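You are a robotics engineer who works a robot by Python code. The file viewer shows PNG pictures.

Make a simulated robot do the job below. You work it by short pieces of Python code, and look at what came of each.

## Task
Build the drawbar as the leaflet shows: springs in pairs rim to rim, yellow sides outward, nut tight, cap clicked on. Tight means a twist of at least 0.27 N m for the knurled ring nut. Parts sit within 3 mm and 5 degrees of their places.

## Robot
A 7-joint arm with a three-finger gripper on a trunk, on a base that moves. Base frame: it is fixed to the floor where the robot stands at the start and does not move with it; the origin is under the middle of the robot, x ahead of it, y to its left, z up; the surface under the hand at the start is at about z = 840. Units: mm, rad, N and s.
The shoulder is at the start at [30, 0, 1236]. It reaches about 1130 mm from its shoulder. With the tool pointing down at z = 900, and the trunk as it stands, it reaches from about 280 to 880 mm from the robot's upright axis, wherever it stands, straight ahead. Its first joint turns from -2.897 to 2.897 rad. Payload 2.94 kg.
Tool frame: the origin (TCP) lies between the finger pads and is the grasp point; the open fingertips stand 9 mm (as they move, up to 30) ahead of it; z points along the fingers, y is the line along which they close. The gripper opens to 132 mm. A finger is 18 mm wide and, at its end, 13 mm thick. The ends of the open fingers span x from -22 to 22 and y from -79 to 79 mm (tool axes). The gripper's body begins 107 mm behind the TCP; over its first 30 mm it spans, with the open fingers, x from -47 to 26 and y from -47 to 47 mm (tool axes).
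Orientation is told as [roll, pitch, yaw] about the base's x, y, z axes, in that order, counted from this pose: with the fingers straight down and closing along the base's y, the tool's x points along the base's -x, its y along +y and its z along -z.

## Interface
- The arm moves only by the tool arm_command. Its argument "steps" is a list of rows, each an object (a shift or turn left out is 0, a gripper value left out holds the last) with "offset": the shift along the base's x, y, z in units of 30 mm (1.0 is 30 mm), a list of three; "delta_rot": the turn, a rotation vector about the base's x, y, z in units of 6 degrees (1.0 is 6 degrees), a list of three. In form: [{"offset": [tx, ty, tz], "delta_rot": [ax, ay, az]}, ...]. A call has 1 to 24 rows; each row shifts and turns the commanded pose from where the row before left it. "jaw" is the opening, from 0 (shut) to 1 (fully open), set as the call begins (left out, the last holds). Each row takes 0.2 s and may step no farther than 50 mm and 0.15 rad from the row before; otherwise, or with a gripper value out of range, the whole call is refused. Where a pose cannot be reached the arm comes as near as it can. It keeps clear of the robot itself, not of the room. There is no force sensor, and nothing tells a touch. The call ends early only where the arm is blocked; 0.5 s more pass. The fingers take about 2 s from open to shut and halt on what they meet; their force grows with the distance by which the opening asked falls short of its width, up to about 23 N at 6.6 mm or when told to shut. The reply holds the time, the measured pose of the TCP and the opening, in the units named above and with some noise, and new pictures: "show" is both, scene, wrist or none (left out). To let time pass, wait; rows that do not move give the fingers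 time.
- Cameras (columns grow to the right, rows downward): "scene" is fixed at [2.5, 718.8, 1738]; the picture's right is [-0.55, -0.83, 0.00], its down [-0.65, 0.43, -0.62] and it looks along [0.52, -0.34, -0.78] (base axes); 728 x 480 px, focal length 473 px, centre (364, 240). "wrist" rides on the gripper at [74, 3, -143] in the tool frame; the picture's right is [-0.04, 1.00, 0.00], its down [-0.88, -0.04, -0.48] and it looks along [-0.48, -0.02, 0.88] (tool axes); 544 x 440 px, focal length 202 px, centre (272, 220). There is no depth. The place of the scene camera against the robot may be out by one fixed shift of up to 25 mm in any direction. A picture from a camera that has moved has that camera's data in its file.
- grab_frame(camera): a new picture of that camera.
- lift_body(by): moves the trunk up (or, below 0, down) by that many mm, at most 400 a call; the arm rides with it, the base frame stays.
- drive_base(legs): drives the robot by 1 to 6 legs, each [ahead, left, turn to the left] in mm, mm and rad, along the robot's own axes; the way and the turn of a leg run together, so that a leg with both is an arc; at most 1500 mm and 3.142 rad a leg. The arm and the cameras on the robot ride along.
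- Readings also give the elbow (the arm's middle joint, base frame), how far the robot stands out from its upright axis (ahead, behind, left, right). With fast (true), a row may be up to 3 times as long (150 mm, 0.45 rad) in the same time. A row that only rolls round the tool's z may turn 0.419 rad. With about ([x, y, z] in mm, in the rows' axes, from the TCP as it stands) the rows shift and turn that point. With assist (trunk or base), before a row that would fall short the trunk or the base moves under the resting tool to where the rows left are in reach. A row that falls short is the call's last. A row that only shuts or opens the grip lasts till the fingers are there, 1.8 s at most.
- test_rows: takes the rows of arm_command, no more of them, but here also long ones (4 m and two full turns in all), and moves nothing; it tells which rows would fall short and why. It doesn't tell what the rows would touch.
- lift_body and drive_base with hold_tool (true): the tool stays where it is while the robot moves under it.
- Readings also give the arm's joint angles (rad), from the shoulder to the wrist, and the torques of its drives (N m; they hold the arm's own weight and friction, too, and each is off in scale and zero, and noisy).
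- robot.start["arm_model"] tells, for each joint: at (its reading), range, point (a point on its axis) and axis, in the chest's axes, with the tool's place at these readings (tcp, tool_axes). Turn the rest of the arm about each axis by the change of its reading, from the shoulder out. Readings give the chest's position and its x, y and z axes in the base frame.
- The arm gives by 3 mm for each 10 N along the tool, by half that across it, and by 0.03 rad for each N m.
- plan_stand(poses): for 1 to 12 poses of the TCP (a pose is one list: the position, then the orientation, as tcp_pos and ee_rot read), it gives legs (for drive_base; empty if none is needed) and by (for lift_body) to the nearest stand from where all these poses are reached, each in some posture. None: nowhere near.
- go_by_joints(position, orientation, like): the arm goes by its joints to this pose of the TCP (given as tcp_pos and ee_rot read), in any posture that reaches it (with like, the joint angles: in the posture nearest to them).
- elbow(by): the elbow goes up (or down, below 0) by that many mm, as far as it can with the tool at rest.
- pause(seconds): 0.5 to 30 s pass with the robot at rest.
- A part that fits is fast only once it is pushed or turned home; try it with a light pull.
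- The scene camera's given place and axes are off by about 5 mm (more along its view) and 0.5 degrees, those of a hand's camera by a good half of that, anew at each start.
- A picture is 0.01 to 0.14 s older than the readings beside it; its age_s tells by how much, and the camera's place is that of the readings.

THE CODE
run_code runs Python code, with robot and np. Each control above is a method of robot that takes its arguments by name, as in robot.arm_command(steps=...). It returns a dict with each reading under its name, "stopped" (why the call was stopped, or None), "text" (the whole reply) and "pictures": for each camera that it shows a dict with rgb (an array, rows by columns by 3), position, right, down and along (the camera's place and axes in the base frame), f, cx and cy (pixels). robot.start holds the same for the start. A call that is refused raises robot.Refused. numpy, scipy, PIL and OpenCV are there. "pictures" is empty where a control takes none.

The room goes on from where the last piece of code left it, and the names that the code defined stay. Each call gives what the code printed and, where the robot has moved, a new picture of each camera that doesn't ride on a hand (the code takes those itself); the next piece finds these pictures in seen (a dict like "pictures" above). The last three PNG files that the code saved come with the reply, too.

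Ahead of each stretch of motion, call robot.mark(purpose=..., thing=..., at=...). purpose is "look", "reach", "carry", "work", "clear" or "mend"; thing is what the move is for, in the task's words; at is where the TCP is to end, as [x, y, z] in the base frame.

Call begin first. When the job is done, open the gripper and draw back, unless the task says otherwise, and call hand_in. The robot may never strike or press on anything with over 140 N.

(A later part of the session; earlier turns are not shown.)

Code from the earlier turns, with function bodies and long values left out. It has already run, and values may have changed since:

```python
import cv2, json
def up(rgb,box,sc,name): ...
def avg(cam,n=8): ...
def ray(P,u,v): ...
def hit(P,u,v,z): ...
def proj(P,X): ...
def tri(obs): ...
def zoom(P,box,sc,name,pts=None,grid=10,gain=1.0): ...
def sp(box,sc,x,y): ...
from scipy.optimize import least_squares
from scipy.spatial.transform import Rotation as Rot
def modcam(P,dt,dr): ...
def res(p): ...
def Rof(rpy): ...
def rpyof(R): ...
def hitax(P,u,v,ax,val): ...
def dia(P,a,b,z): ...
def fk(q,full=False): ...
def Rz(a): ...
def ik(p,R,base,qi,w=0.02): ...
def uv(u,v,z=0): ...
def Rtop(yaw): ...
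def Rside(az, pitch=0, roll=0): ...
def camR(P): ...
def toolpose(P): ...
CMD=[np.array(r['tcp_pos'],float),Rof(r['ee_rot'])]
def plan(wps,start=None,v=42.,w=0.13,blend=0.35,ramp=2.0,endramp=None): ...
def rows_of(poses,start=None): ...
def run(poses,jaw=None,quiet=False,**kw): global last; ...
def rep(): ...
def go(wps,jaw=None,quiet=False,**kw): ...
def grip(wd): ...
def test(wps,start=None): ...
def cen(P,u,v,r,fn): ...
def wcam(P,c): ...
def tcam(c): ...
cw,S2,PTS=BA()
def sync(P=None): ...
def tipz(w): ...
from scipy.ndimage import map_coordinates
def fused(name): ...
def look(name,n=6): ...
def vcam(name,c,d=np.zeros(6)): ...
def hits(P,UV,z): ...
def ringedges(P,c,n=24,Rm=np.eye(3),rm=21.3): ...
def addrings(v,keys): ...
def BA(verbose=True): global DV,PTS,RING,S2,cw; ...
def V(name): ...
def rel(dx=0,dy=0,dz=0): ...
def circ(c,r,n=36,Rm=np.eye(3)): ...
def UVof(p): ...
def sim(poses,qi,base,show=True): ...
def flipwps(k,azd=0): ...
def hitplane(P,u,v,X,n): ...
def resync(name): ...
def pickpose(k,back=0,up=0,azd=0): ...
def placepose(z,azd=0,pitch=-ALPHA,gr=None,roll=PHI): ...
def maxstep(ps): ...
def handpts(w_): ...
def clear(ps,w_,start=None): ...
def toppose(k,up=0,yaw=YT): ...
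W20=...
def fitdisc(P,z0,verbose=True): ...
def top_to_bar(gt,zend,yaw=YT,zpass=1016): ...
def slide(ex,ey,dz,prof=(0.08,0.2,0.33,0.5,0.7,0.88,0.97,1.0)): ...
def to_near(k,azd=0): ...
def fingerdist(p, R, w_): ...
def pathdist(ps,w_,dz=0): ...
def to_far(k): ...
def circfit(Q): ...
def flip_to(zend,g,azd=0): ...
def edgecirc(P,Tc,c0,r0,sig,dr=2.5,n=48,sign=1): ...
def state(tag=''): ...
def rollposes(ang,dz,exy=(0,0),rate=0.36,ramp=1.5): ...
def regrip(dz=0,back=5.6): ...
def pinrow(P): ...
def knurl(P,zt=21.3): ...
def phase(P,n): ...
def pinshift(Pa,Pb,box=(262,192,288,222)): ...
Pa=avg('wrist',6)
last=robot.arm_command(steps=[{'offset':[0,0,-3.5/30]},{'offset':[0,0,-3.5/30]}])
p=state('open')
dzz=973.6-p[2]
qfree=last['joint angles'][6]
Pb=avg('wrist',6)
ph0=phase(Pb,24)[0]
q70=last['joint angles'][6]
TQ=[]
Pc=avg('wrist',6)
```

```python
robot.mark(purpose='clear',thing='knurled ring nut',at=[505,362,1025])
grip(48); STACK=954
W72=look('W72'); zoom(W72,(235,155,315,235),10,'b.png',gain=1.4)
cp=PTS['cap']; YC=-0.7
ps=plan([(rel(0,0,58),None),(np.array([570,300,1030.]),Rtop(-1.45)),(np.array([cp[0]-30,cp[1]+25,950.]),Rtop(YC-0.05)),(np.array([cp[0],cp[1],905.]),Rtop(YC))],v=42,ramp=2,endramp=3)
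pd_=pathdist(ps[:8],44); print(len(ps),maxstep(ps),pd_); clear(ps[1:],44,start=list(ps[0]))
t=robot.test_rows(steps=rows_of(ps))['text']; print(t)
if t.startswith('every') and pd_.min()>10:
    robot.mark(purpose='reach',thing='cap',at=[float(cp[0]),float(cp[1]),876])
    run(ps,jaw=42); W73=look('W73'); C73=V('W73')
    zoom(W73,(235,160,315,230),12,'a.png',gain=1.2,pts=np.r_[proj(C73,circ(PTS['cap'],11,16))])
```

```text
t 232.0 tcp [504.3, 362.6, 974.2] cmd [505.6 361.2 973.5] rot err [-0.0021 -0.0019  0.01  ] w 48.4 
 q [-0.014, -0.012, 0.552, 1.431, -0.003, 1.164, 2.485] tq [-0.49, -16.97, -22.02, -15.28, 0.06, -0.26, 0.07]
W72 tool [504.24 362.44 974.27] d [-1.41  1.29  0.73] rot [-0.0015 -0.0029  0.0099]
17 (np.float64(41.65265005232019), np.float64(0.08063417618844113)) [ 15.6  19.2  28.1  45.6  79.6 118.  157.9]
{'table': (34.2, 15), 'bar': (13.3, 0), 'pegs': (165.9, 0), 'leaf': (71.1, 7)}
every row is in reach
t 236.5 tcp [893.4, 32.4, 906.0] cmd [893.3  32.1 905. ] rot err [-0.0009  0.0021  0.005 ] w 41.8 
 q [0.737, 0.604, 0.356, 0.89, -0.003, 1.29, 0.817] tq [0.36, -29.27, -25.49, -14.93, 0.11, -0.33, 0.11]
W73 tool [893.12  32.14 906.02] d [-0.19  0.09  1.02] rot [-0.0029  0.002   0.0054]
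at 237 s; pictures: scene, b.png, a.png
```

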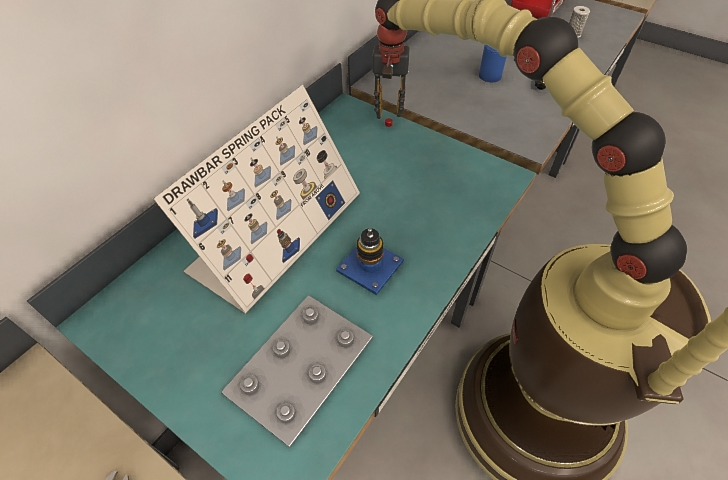

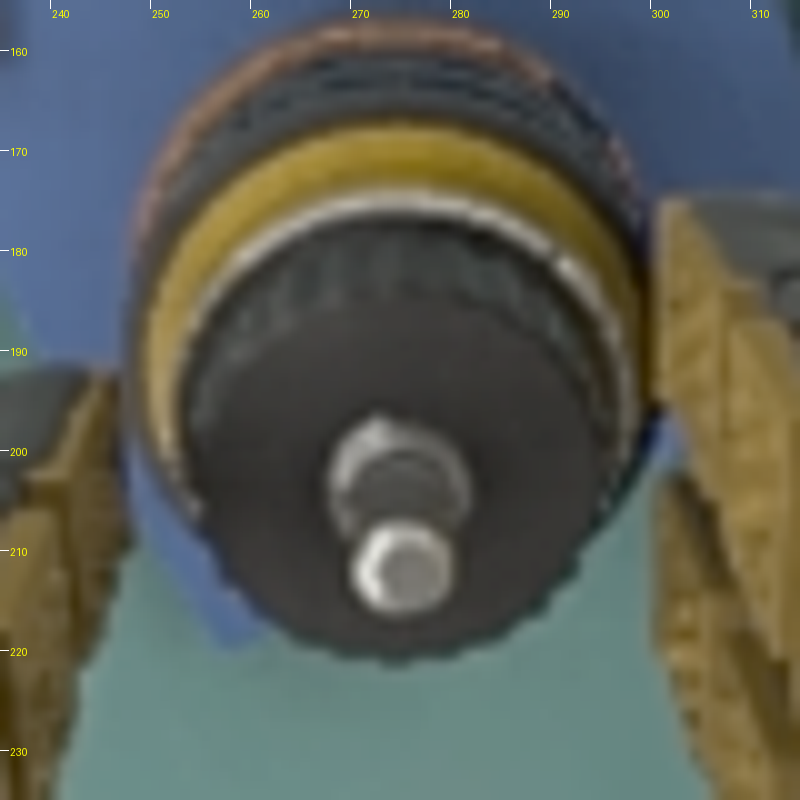

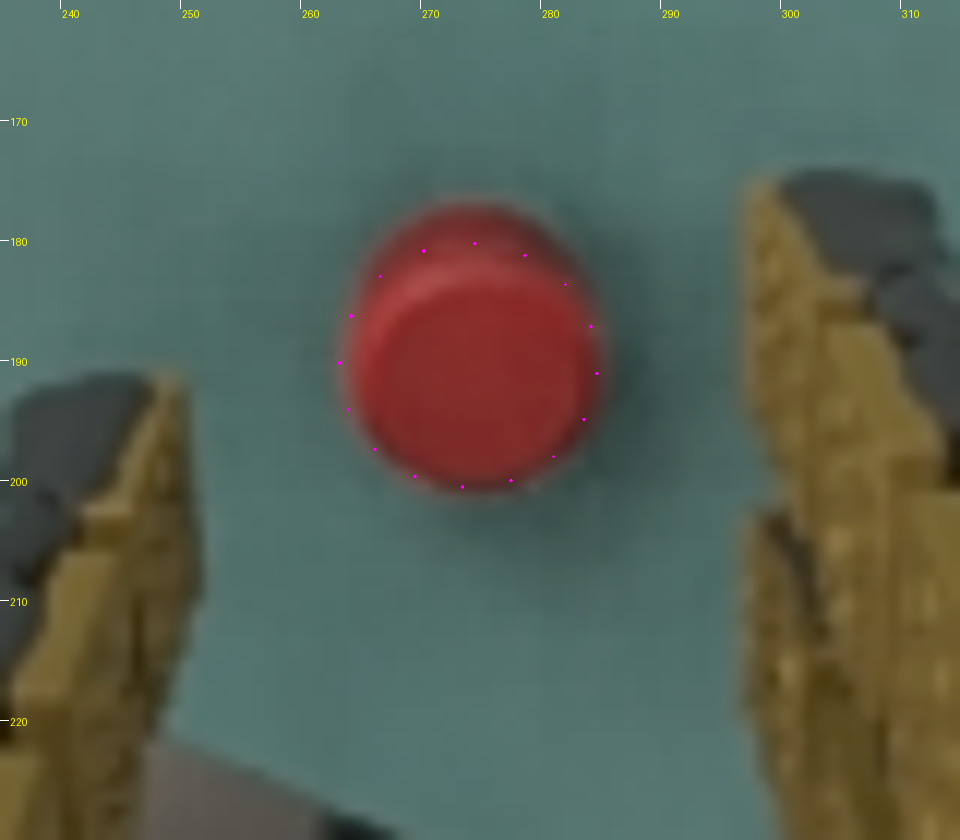

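```python
def capedges(P,c=(274.5,196)):
    a=P['rgb'].astype(float); s=a[...,0]/(a[...,1]+a[...,2]+1)*2; pts=[]; rs=np.arange(4,22,0.05)
    rd=(a[...,0]-np.maximum(a[...,1],a[...,2]))
    for an in np.arange(72)*np.pi/36:
        u=c[0]+rs*np.cos(an); v=c[1]+rs*np.sin(an); y=map_coordinates(rd,[v-0.5,u-0.5],order=1)
        h=(np.median(y[:60])*0.7+y[-20:].mean())/2; k=np.argmax(y<h); pts.append((u[k],v[k]))
    return np.array(pts)
def capsil(P,c,zb,h,r=11,ch=1.5,sgn=1):
    pts=np.r_[proj(P,circ([c[0],c[1],zb],r,72)),proj(P,circ([c[0],c[1],zb+sgn*(h-ch)],r,72)),proj(P,circ([c[0],c[1],zb+sgn*h],r-ch,72))]
    return cv2.convexHull(pts.astype(np.float32))
def sd(hull,pts): return np.array([cv2.pointPolygonTest(hull,(float(u),float(v)),True) for u,v in pts])
E_=capedges(W73,(274.3,189))
f=least_squares(lambda x:sd(capsil(C73,x[:2],840.8,x[2],x[3]),E_),[cp[0],cp[1],16,11],diff_step=1e-4,x_scale=1,loss='soft_l1',f_scale=0.3); print(f.x,np.std(f.fun))
cc=f.x[:2]; CH=f.x[2]; CR=f.x[3]
CMD[0]=CMD[0]+0.7*(C73['tp']-CMD[0]); CMD[1]=Rot.from_rotvec(0.6*Rot.from_matrix(C73['tR']@CMD[1].T).as_rotvec()).as_matrix()@CMD[1]
if np.linalg.norm(cc-cp[:2])<2.5:
    go([([cc[0],cc[1],885],Rtop(YC)),([cc[0],cc[1],874.5],None)],v=14,ramp=1,endramp=2)
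    W74=look('W74'); C74=V('W74')
    E_=capedges(W74,(274.3,200)); f=least_squares(lambda x:sd(capsil(C74,x[:2],840.8,CH,CR),E_),cc,diff_step=1e-4,loss='soft_l1',f_scale=0.3); gg=C74['tR'].T@(np.r_[f.x,850]-C74['tp']); print('cap in tool',gg,np.std(f.fun))
    if abs(gg[0])<1.5 and abs(gg[1])<3:
        grip(0); W75=look('W75')
        zoom(W75,(245,175,305,230),16,'a.png',gain=1.2)
```

```text
[894.31927848  31.5016278   12.6561921   11.40429484] 0.22074413649968058
t 237.7 tcp [892.8, 31.9, 875.2] cmd [894.3  31.5 874.5] rot err [ 0.0043 -0.001   0.004 ] w 41.8 
 q [0.738, 0.609, 0.386, 0.911, 0.003, 1.229, 0.812] tq [0.13, -28.71, -26.18, -15.14, 0.13, -0.25, -0.01]
W74 tool [892.76  32.12 874.07] d [-1.56  0.62 -0.43] rot [ 0.0031 -0.0009  0.004 ]
cap in tool [-1.03022874  0.05797059 24.07315962] 0.49164801973835237
t 238.9 tcp [893.0, 31.6, 874.7] cmd [894.3  31.5 874.5] rot err [0.0026 0.0031 0.004 ] w 20.6 
 q [0.738, 0.614, 0.382, 0.908, 0.003, 1.236, 0.812] tq [0.64, -28.91, -25.38, -15.11, 0.16, -0.37, 0.02]
W75 tool [893.42  31.72 874.26] d [-0.9   0.22 -0.24] rot [0.0024 0.004  0.0052]
at 239 s; pictures: scene, a.png
```

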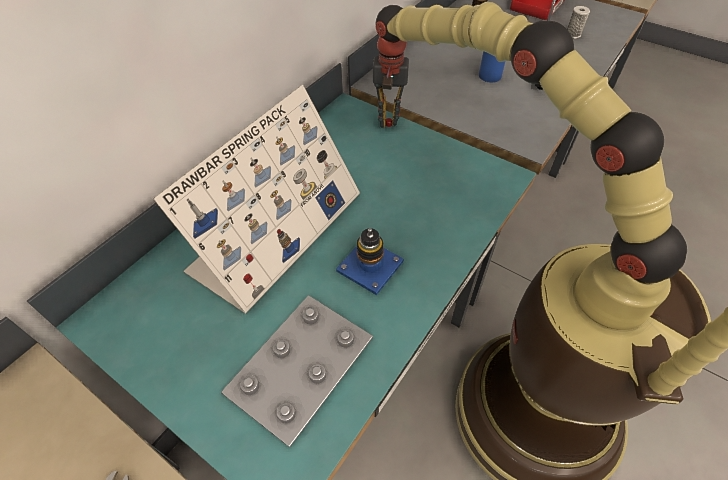

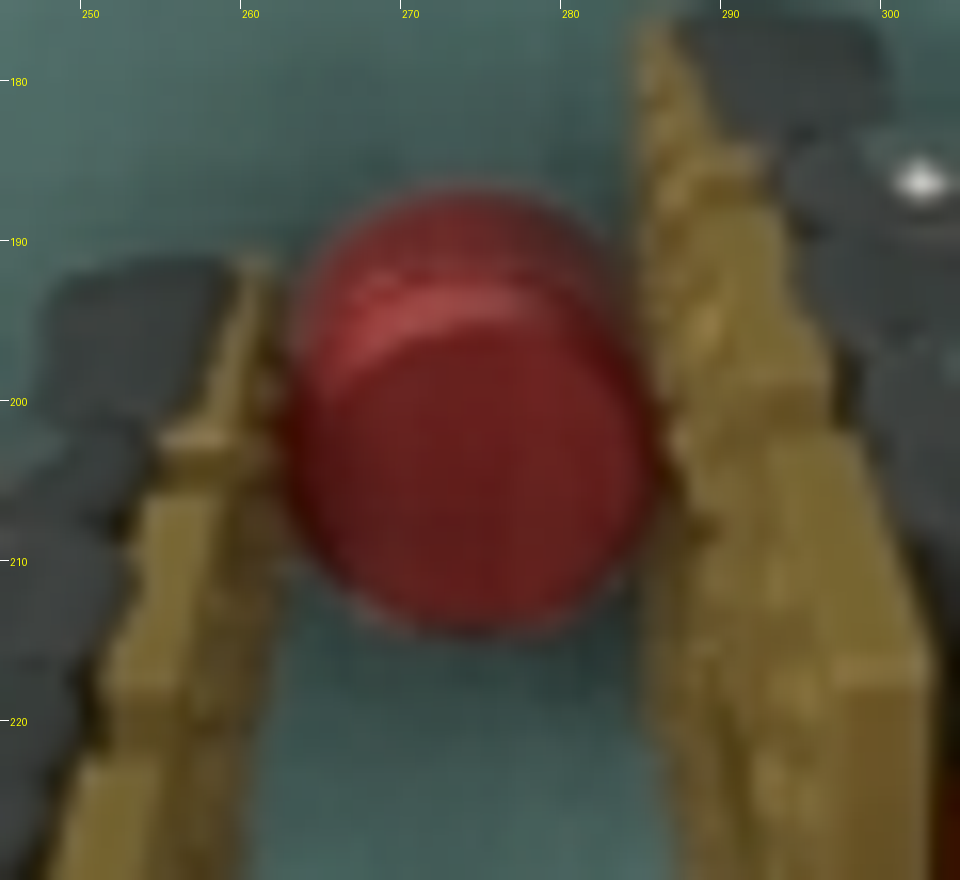

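```python
T=tcam(cw); Cz=((245,175),16)
zb=fused('W75')[0][2]-840.8
nb=hitax(T,*sp(*Cz,474,180),2,zb); print('near bottom',nb)
for zt in (16,18,20):
    print(zt,[hitax(T,*sp(*Cz,*p),2,zt).round(2) for p in [(475,322),(470,634),(280,455),(658,455)]],hitax(T,*sp(*Cz,475,283),2,zt+1.5).round(2))
def capfit(P,T,zb,c0=(274.3,200)):
    a=P['rgb'].astype(float); pts=[]; rs=np.arange(5,20,0.05); rd=(a[...,0]-a[...,1])/(a[...,0]+a[...,1]+10)
    for an in np.radians(np.r_[np.arange(45,136,5),np.arange(225,316,5)]):
        u=c0[0]+rs*np.cos(an); v=c0[1]+rs*np.sin(an); y=map_coordinates(rd,[v-0.5,u-0.5],order=1); gr=-np.gradient(np.convolve(y,np.ones(21)/21,'same')); k=15+np.argmax(gr[15:-15]); pts.append((u[k],v[k]))
    pts=np.array(pts)
    f=least_squares(lambda x:sd(capsil(T,x[:2]-10,zb,x[2],11,sgn=-1),pts),[10,10.5,15],diff_step=1e-3,loss='soft_l1',f_scale=0.3); return f.x-[10,10,0],np.std(f.fun)
print(zb,capfit(W75,T,zb))
```

```text
near bottom [11.06615776  1.10447543 33.45929987]
16 [array([ 9.29,  0.91, 16.  ]), array([-9.17, -0.13, 16.  ]), array([ 2.14, -9.91, 16.  ]), array([ 1.17, 10.45, 16.  ])] [10.9   0.99 17.5 ]
18 [array([ 8.5,  0.9, 18. ]), array([-10.19,  -0.16,  18.  ]), array([  1.26, -10.06,  18.  ]), array([ 0.28, 10.56, 18.  ])] [10.13  0.98 19.5 ]
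20 [array([ 7.71,  0.89, 20.  ]), array([-11.21,  -0.19,  20.  ]), array([  0.38, -10.21,  20.  ]), array([-0.61, 10.66, 20.  ])] [ 9.37  0.97 21.5 ]
33.459299866733886 (array([-0.7345206 ,  0.20567865, 13.77129659]), np.float64(0.6103828588217987))
at 239 s; pictures: none, as the robot has not moved
```

```python
gc=np.array([-0.2,0.45,zb]); YD=-0.45; AXY=np.array([505.45,362.2])
robot.mark(purpose='carry',thing='cap',at=[505,362,991])
R=Rtop(YD); xy=AXY-(R@gc)[:2]; p0=CMD[0]; d=xy-p0[:2]
wp=[(rel(0,0,25),None),(np.r_[p0[:2]+0.35*d+[-25,-25],1000],Rtop(-0.6)),(np.r_[p0[:2]+0.8*d,1046],R),(np.r_[xy,1046],R),(np.r_[xy,1037],R)]
ps=plan(wp,v=36,ramp=2,endramp=3,blend=0.3); pd_=pathdist(ps[-8:],21); print(len(ps),maxstep(ps),pd_); clear(ps[2:],21,start=list(ps[1]))
t=robot.test_rows(steps=rows_of(ps[:24]))['text']; print(t)
if t.startswith('every') and pd_.min()>10:
    run(ps)
    W76=look('W76',10); C76=V('W76')
    zoom(W76,(245,155,305,220),16,'a.png',gain=1.3,pts=np.r_[proj(C76,circ([*AXY,971],3.6,12)),proj(C76,circ([*AXY,953],18.2,36)),proj(T,circ(gc,11,24))])
    zoom(W76,(220,110,330,230),8,'b.png',gain=1.2,pts=proj(C76,np.array([PTS['bolt%d'%i] for i in (1,2,3,4)])))
    print('cap',C76['tp']+C76['tR']@gc)
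```

```text
19 (np.float64(35.71802634004445), np.float64(0.02280417063209758)) [121.2  92.1  65.1  45.4  42.3  40.7  35.1]
{'table': (40.2, 0), 'bar': (35.5, 16), 'pegs': (183.0, 16), 'leaf': (111.6, 8)}
every row is in reach
t 243.8 tcp [505.5, 360.8, 1037.4] cmd [ 505.1  361.9 1037. ] rot err [ 0.0063 -0.0008  0.005 ] w 20.6 
 q [-0.009, 0.003, 0.443, 1.401, 0.003, 1.288, 1.309] tq [0.25, -16.41, -22.13, -15.42, 0.19, -0.38, 0.03]
W76 tool [ 505.59  361.4  1036.78] d [ 0.51 -0.48 -0.22] rot [0.0049 0.0005 0.0059]
cap [ 505.9437395   361.88684063 1003.32295887]
at 244 s; pictures: scene, a.png, b.png
```

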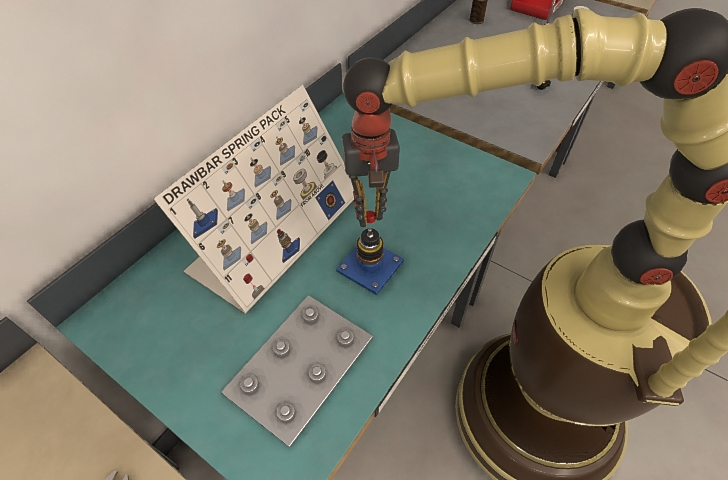

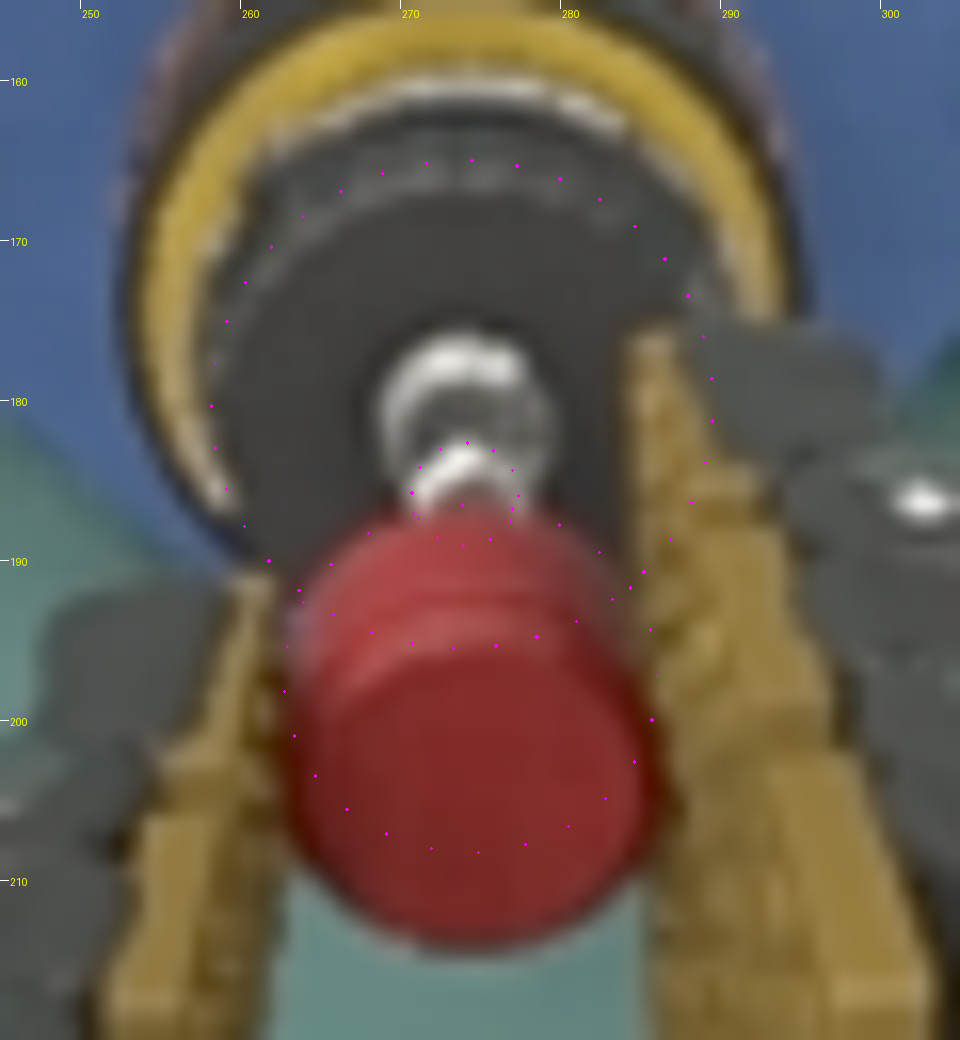

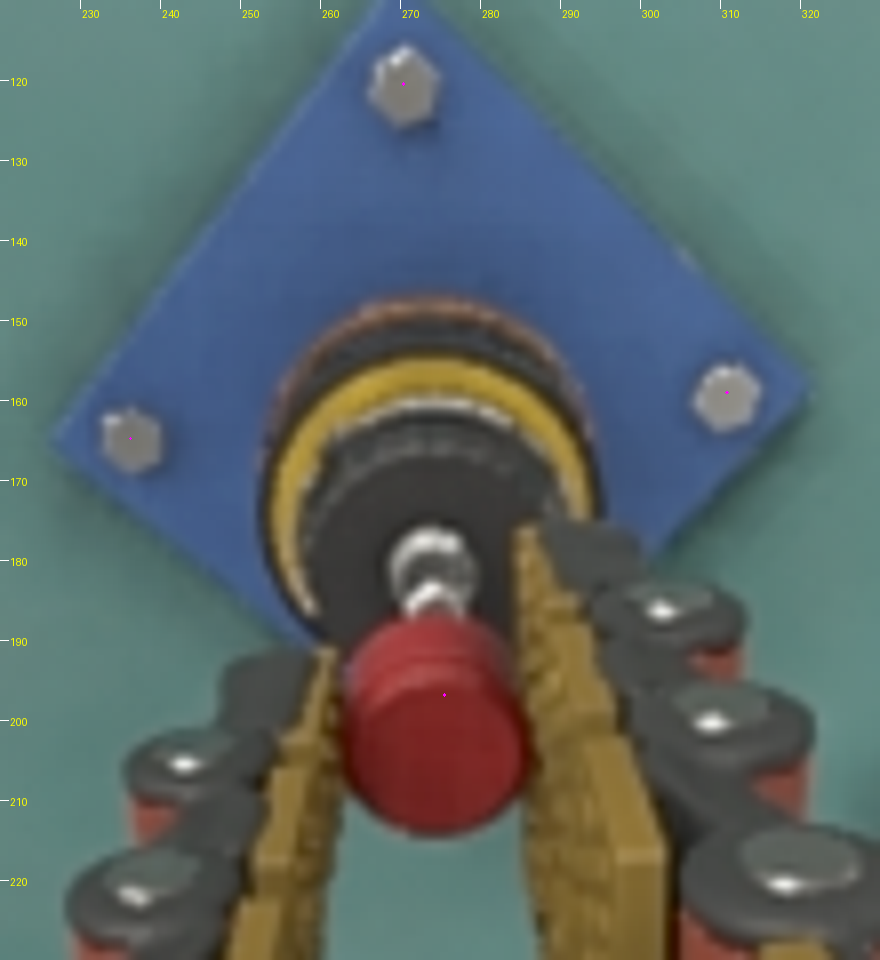

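```python
def bolts(name):
    C=V(name); a=C['rgb'].astype(float); out=[]
    for i in (1,2,3,4):
        u,v=proj(C,PTS['bolt%d'%i])
        if 255<u<300 and v>175: continue
        uu,vv=cen(C,u,v,8,lambda a:np.clip((a[...,0]/(a[...,2]+1)-0.65)/0.3,0,1))
        out.append((hit(C,uu,vv,PTS['bolt%d'%i][2])-PTS['bolt%d'%i])[:2])
    return np.array(out)
b76=bolts('W76'); print(b76.round(2))
go([(rel(0,0,1007.2-C76['tp'][2]),None)],v=10,ramp=1,endramp=2)
W77=look('W77',10); C77=V('W77'); b77=bolts('W77'); print(b77.round(2))
print('cap',C77['tp']+C77['tR']@gc)
zoom(W77,(220,110,330,230),8,'b.png',gain=1.2,pts=np.r_[proj(C77,np.array([PTS['bolt%d'%i] for i in (1,2,3,4)])),proj(C77,circ([*AXY,926.7],25.3,36))])
zoom(W76,(245,145,305,200),12,'a.png',gain=1.2,pts=np.r_[proj(C76,circ([*AXY,926.7],25.3,36))])
zoom(avg('scene',8),(345,195,395,275),12,'c.png')
```

```text
[[ 0.38 -0.53]
 [ 0.49  0.02]
 [ 1.05 -0.08]]
t 245.4 tcp [503.5, 362.1, 1006.8] cmd [ 505.1  361.9 1007.4] rot err [0.0045 0.0001 0.005 ] w 20.6 
 q [-0.012, -0.019, 0.517, 1.405, 0.003, 1.234, 1.312] tq [0.49, -16.72, -22.1, -14.84, 0.26, -0.38, 0.05]
W77 tool [ 503.85  361.83 1007.38] d [-1.22 -0.05 -0.04] rot [0.0024 0.0002 0.0059]
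[[ 0.06 -0.78]
 [ 0.14 -0.45]
 [ 0.29 -0.45]]
cap [504.21826504 362.23547723 973.92546363]
at 245 s; pictures: scene, b.png, a.png, c.png
```

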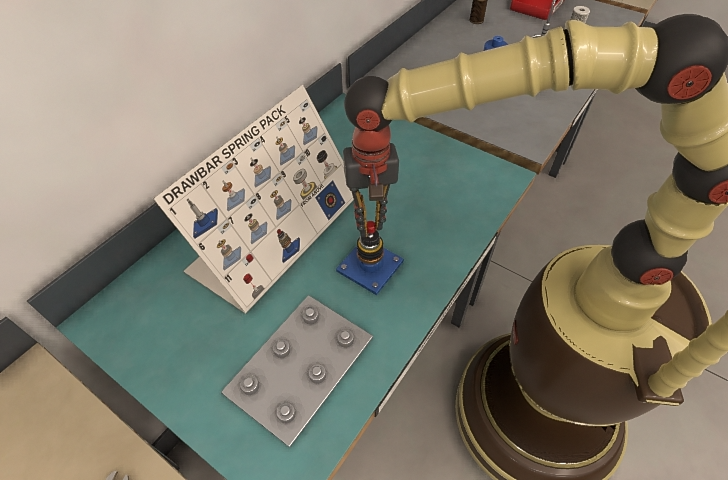

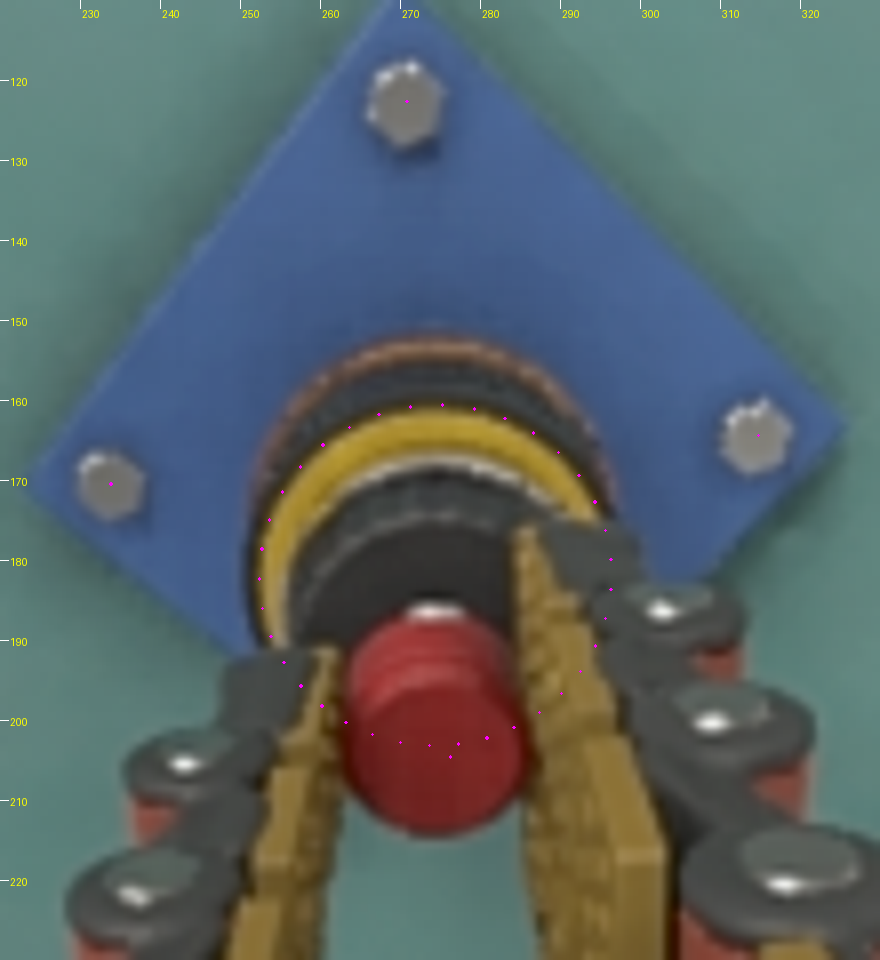

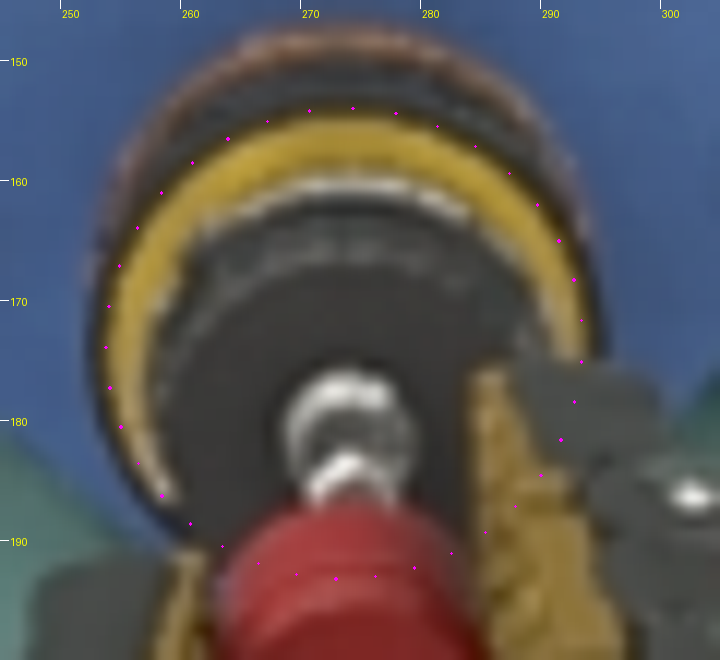

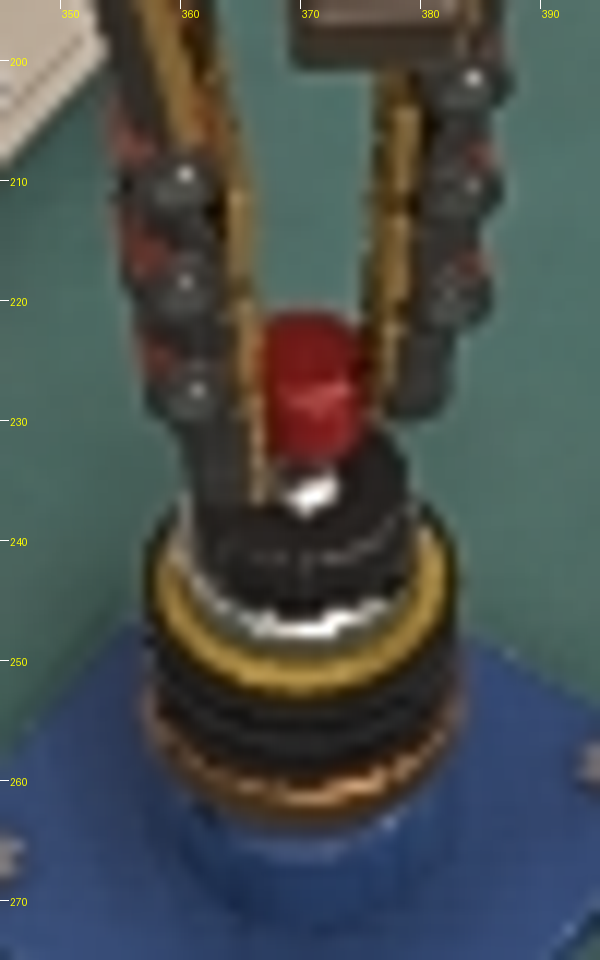

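```python
p0=CMD[0].copy()
run([(p0+[1.1,-0.35,dz],CMD[1].copy()) for dz in (-0.8,-2.2)])
W78=look('W78',10); C78=V('W78'); b78=bolts('W78'); print(b78.round(2))
cw_=C78['tp']+C78['tR']@gc; e=AXY+b78.mean(0)-cw_[:2]; print('cap',cw_,'to go',e)
```

```text
t 246.1 tcp [505.0, 362.1, 1004.2] cmd [ 506.2  361.5 1005.2] rot err [ 0.0063 -0.0008  0.005 ] w 20.6 
 q [-0.009, -0.014, 0.518, 1.403, 0.003, 1.227, 1.309] tq [1.07, -15.96, -22.42, -14.97, 0.21, -0.39, -0.01]
W78 tool [ 505.65  362.55 1004.14] d [-0.52  1.02 -1.08] rot [ 0.0049 -0.0005  0.0051]
[[ 0.07  0.04]
 [ 0.4   0.1 ]
 [ 0.44 -0.17]]
cap [506.04145137 363.03762411 970.68708647] to go [-0.28678953 -0.84549265]
at 246 s; pictures: scene
```

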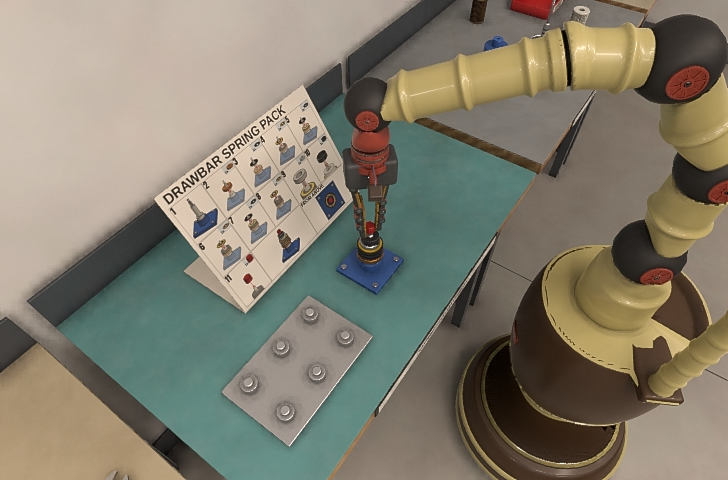

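```python
robot.mark(purpose='work',thing='cap',at=[505,362,990])
def force():
    t=last['joint torques']; return ((t[1]+16.4)/0.55+(t[2]+22.4)/0.56+(t[3]+15.0)/0.41)/3
p0=CMD[0].copy()
run([(p0+[-0.15,-0.6,dz],CMD[1].copy()) for dz in (-0.6,-2.5,-5)],quiet=True); p=state('F %.1f'%force())
for k in range(3):
    if force()>7: break
    p0=CMD[0].copy(); run([(p0+[0,0,dz],CMD[1].copy()) for dz in (-2,-4)],quiet=True); p=state('F %.1f'%force())
W79=look('W79'); print('cap shift',pinshift(W78,W79,(264,190,286,216)))
zoom(W79,(245,165,305,225),14,'a.png',gain=1.3,pts=proj(T,circ(gc,11,24)))
zoom(avg('scene',8),(345,205,395,275),12,'c.png')
```

```text
F -0.4 z 999.46 d [-1.81  1.78 -0.76] tq [-0.26, -16.46, -22.81, -15.18, 0.41, -0.23, -0.02] q7 1.311 w 20.6
F 0.8 z 996.26 d [-1.42  1.11  0.04] tq [0.75, -16.85, -21.78, -14.19, 0.12, -0.31, -0.07] q7 1.309 w 20.6
F 6.4 z 993.97 d [-0.85  0.23  1.75] tq [0.59, -12.68, -19.17, -12.29, 0.18, -0.64, 0.0] q7 1.309 w 20.6
F 11.7 z 993.69 d [-1.36  1.04  5.47] tq [0.3, -10.11, -15.76, -10.18, 0.09, -0.9, -0.07] q7 1.309 w 20.6
W79 tool [504.66 361.97 993.69] d [-1.36  1.04  5.47] rot [ 0.0057 -0.0016  0.0045]
cap shift [-0.01  0.04]
at 249 s; pictures: scene, a.png, c.png
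```

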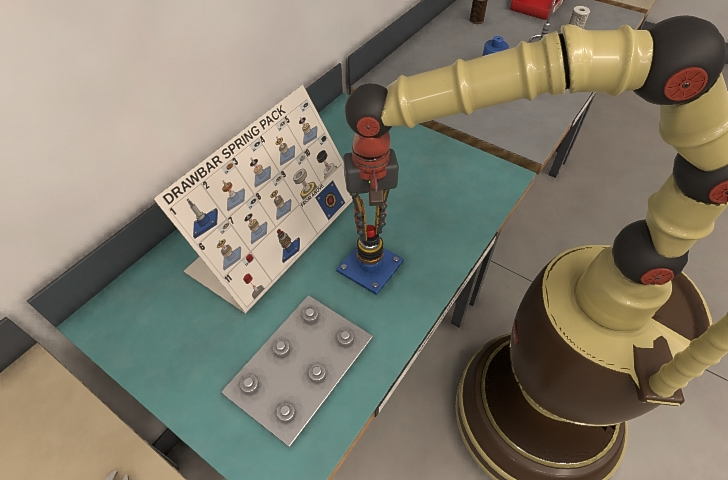

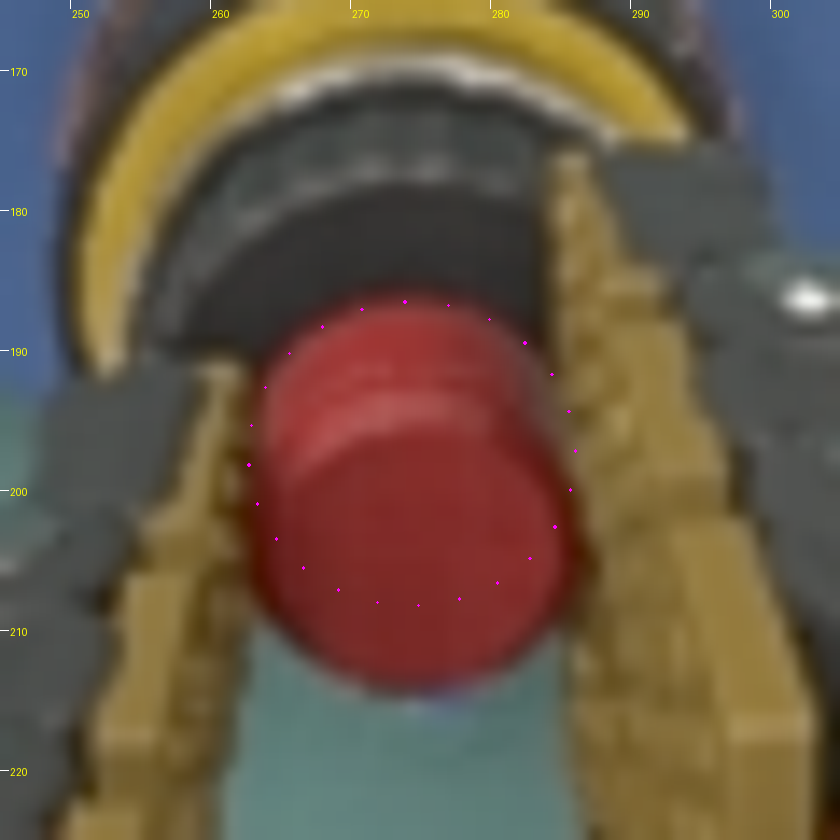

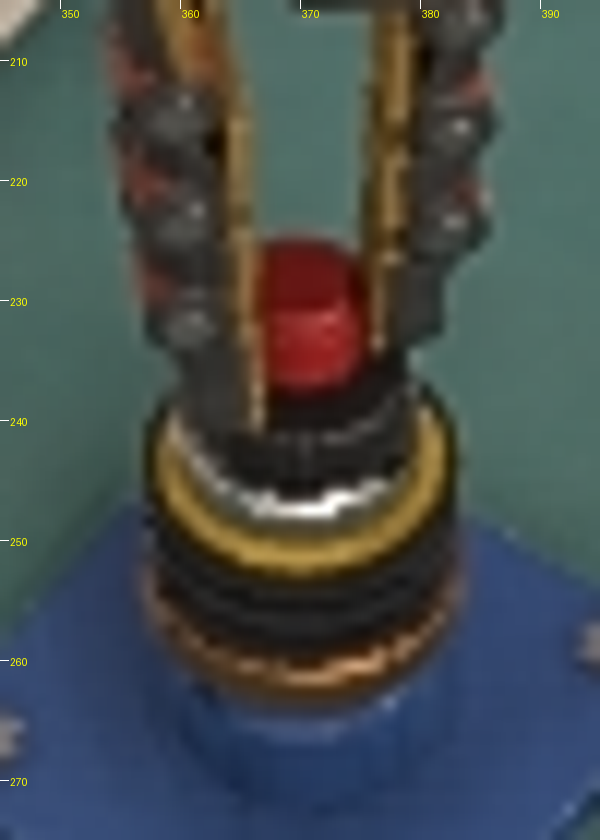

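```python
z0=993.8
for k in range(3):
    p0=CMD[0].copy(); run([(p0+[0,0,dz],CMD[1].copy()) for dz in (-1.5,-3)],quiet=True); p=state('F %.1f'%force())
    s_=pinshift(W78,avg('wrist',4),(264,190,286,216)); print('   cap shift',s_)
    if p[2]<z0-1.3: break
W80=look('W80')
zoom(W80,(245,165,305,225),14,'a.png',gain=1.3,pts=proj(T,circ(gc,11,24)))
zoom(avg('scene',8),(345,205,395,275),12,'c.png')
```

```text
F 17.4 z 993.65 d [-1.38  1.02  8.43] tq [0.56, -7.44, -12.85, -7.23, 0.01, -1.2, -0.04] q7 1.309 w 20.6
   cap shift [-0.01  0.01]
F 21.2 z 993.03 d [-0.45  0.49 10.81] tq [0.83, -5.31, -11.08, -5.5, 0.16, -1.5, -0.03] q7 1.309 w 20.6
   cap shift [0.02 0.42]
F 22.9 z 991.27 d [-0.09  0.47 12.05] tq [0.83, -4.36, -9.87, -4.95, 0.04, -1.55, -0.02] q7 1.309 w 20.1
   cap shift [0.   0.69]
W80 tool [505.94 361.4  991.27] d [-0.09  0.47 12.05] rot [ 0.0049 -0.0042  0.005 ]
at 251 s; pictures: scene, a.png, c.png
```

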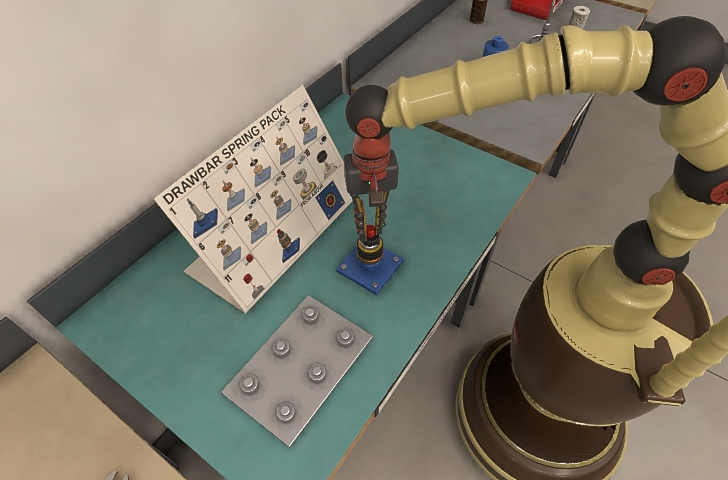

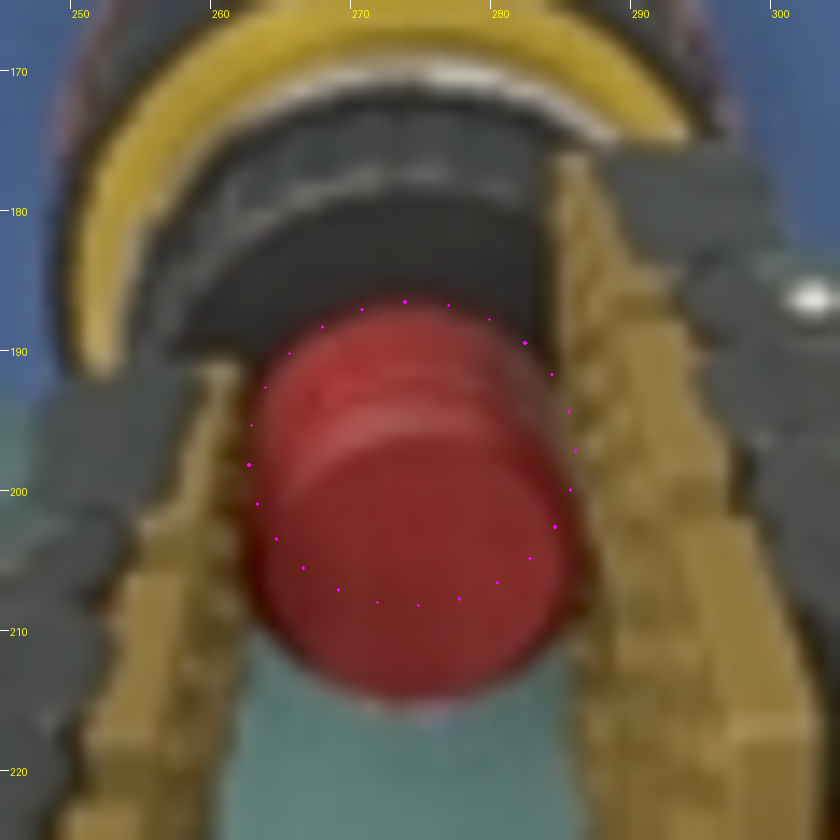

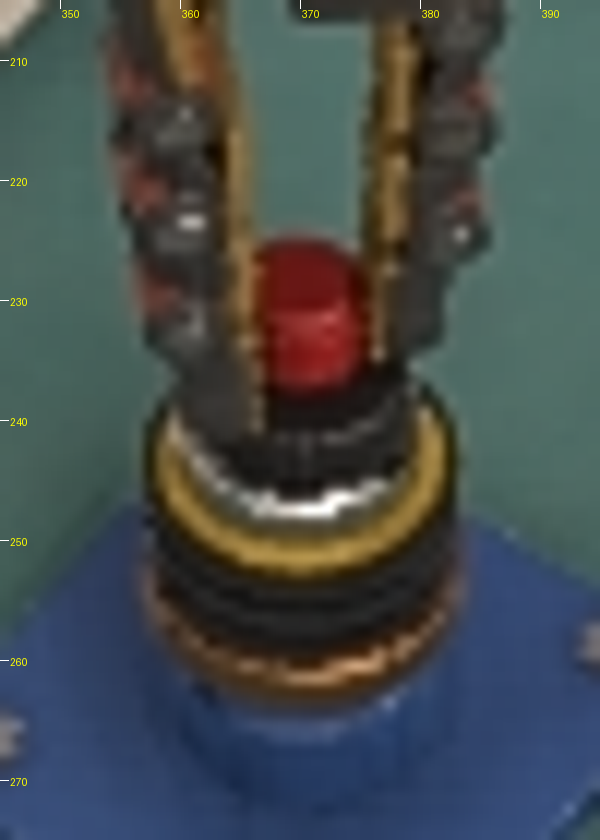

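```python
p0=CMD[0].copy()
run([(p0+[0,0,dz],CMD[1].copy()) for dz in (4,9,11.8)],quiet=True); p=state('F %.1f'%force()); Pn=avg('wrist',6); Sn=avg('scene',8)
run([(rel(0,0,dz),CMD[1].copy()) for dz in (1.7,3.3)],quiet=True); p=state('F %.1f'%force()); Pm=avg('wrist',6); Sm=avg('scene',8)
print('cap in hand',pinshift(Pn,Pm,(264,190,286,216)),'stack in view',pinshift(Pn,Pm,(255,155,295,180)),'scene cap',pinshift(Sn,Sm,(366,222,375,238)))
```

```text
F 2.7 z 990.83 d [-0.7   0.85 -0.19] tq [0.16, -14.88, -20.83, -13.95, 0.11, -0.71, 0.01] q7 1.309 w 20.1
F -6.0 z 990.83 d [-0.7   0.82 -3.49] tq [0.45, -19.14, -25.31, -18.24, 0.64, -0.34, -0.02] q7 1.309 w 20.1
cap in hand [ 0. -0.] stack in view [0. 0.] scene cap [-0.  0.]
at 253 s; pictures: scene
```

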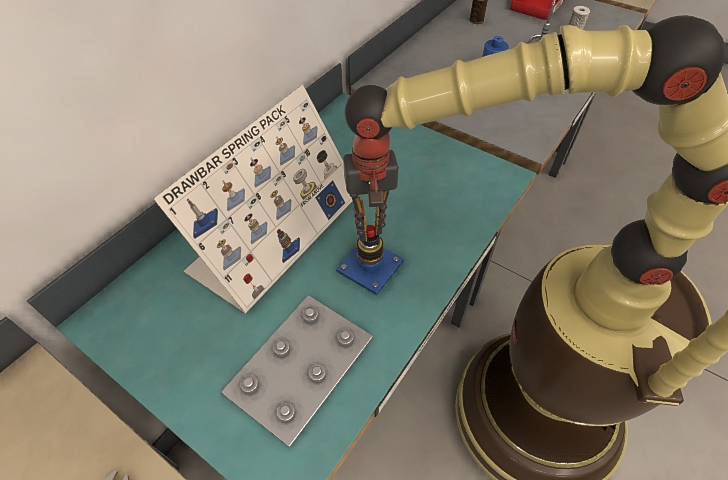

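```python
robot.mark(purpose='clear',thing='cap',at=[470,290,1120])
run([(rel(0,0,-3.2),CMD[1].copy())],quiet=True)
grip(50)
W81=look('W81')
ps=plan([(rel(0,0,50),None),(np.array([478,290,1110.]),None)],v=36,ramp=2,endramp=3)
print(robot.test_rows(steps=rows_of(ps))['text'])
run(ps,jaw=132)
W82=look('W82',10); C82=V('W82'); u,v=proj(C82,[*AXY,930]); u=int(u);v=int(v)
zoom(W82,(u-50,v-50,u+50,v+50),9,'a.png',gain=1.4)
S9=avg('scene',12); zoom(S9,(335,210,410,300),11,'b.png',gain=1.3)
zoom(W20,(90,215,190,300),10,'c.png')
```

```text
t 254.4 tcp [504.7, 362.1, 989.7] cmd [506.  360.9 991.1] rot err [ 0.0023 -0.0022  0.004 ] w 50.0 
 q [-0.012, -0.014, 0.531, 1.421, 0.0, 1.197, 1.312] tq [0.37, -16.12, -22.08, -15.57, 0.23, -0.49, 0.06]
W81 tool [504.63 361.98 990.  ] d [-1.4   1.05 -1.11] rot [ 0.0018 -0.0023  0.005 ]
every row is in reach
t 256.2 tcp [477.8, 291.0, 1108.9] cmd [ 478.  290. 1110.] rot err [ 0.0001 -0.0045  0.004 ] w 131.7 
 q [0.042, -0.173, 0.431, 1.459, -0.002, 1.417, 1.26] tq [-0.14, -11.62, -20.0, -15.52, 0.1, -0.38, 0.06]
W82 tool [ 478.21  291.23 1108.66] d [ 0.21  1.23 -1.34] rot [ 0.     -0.0047  0.0049]
at 256 s; pictures: scene, a.png, b.png, c.png
```

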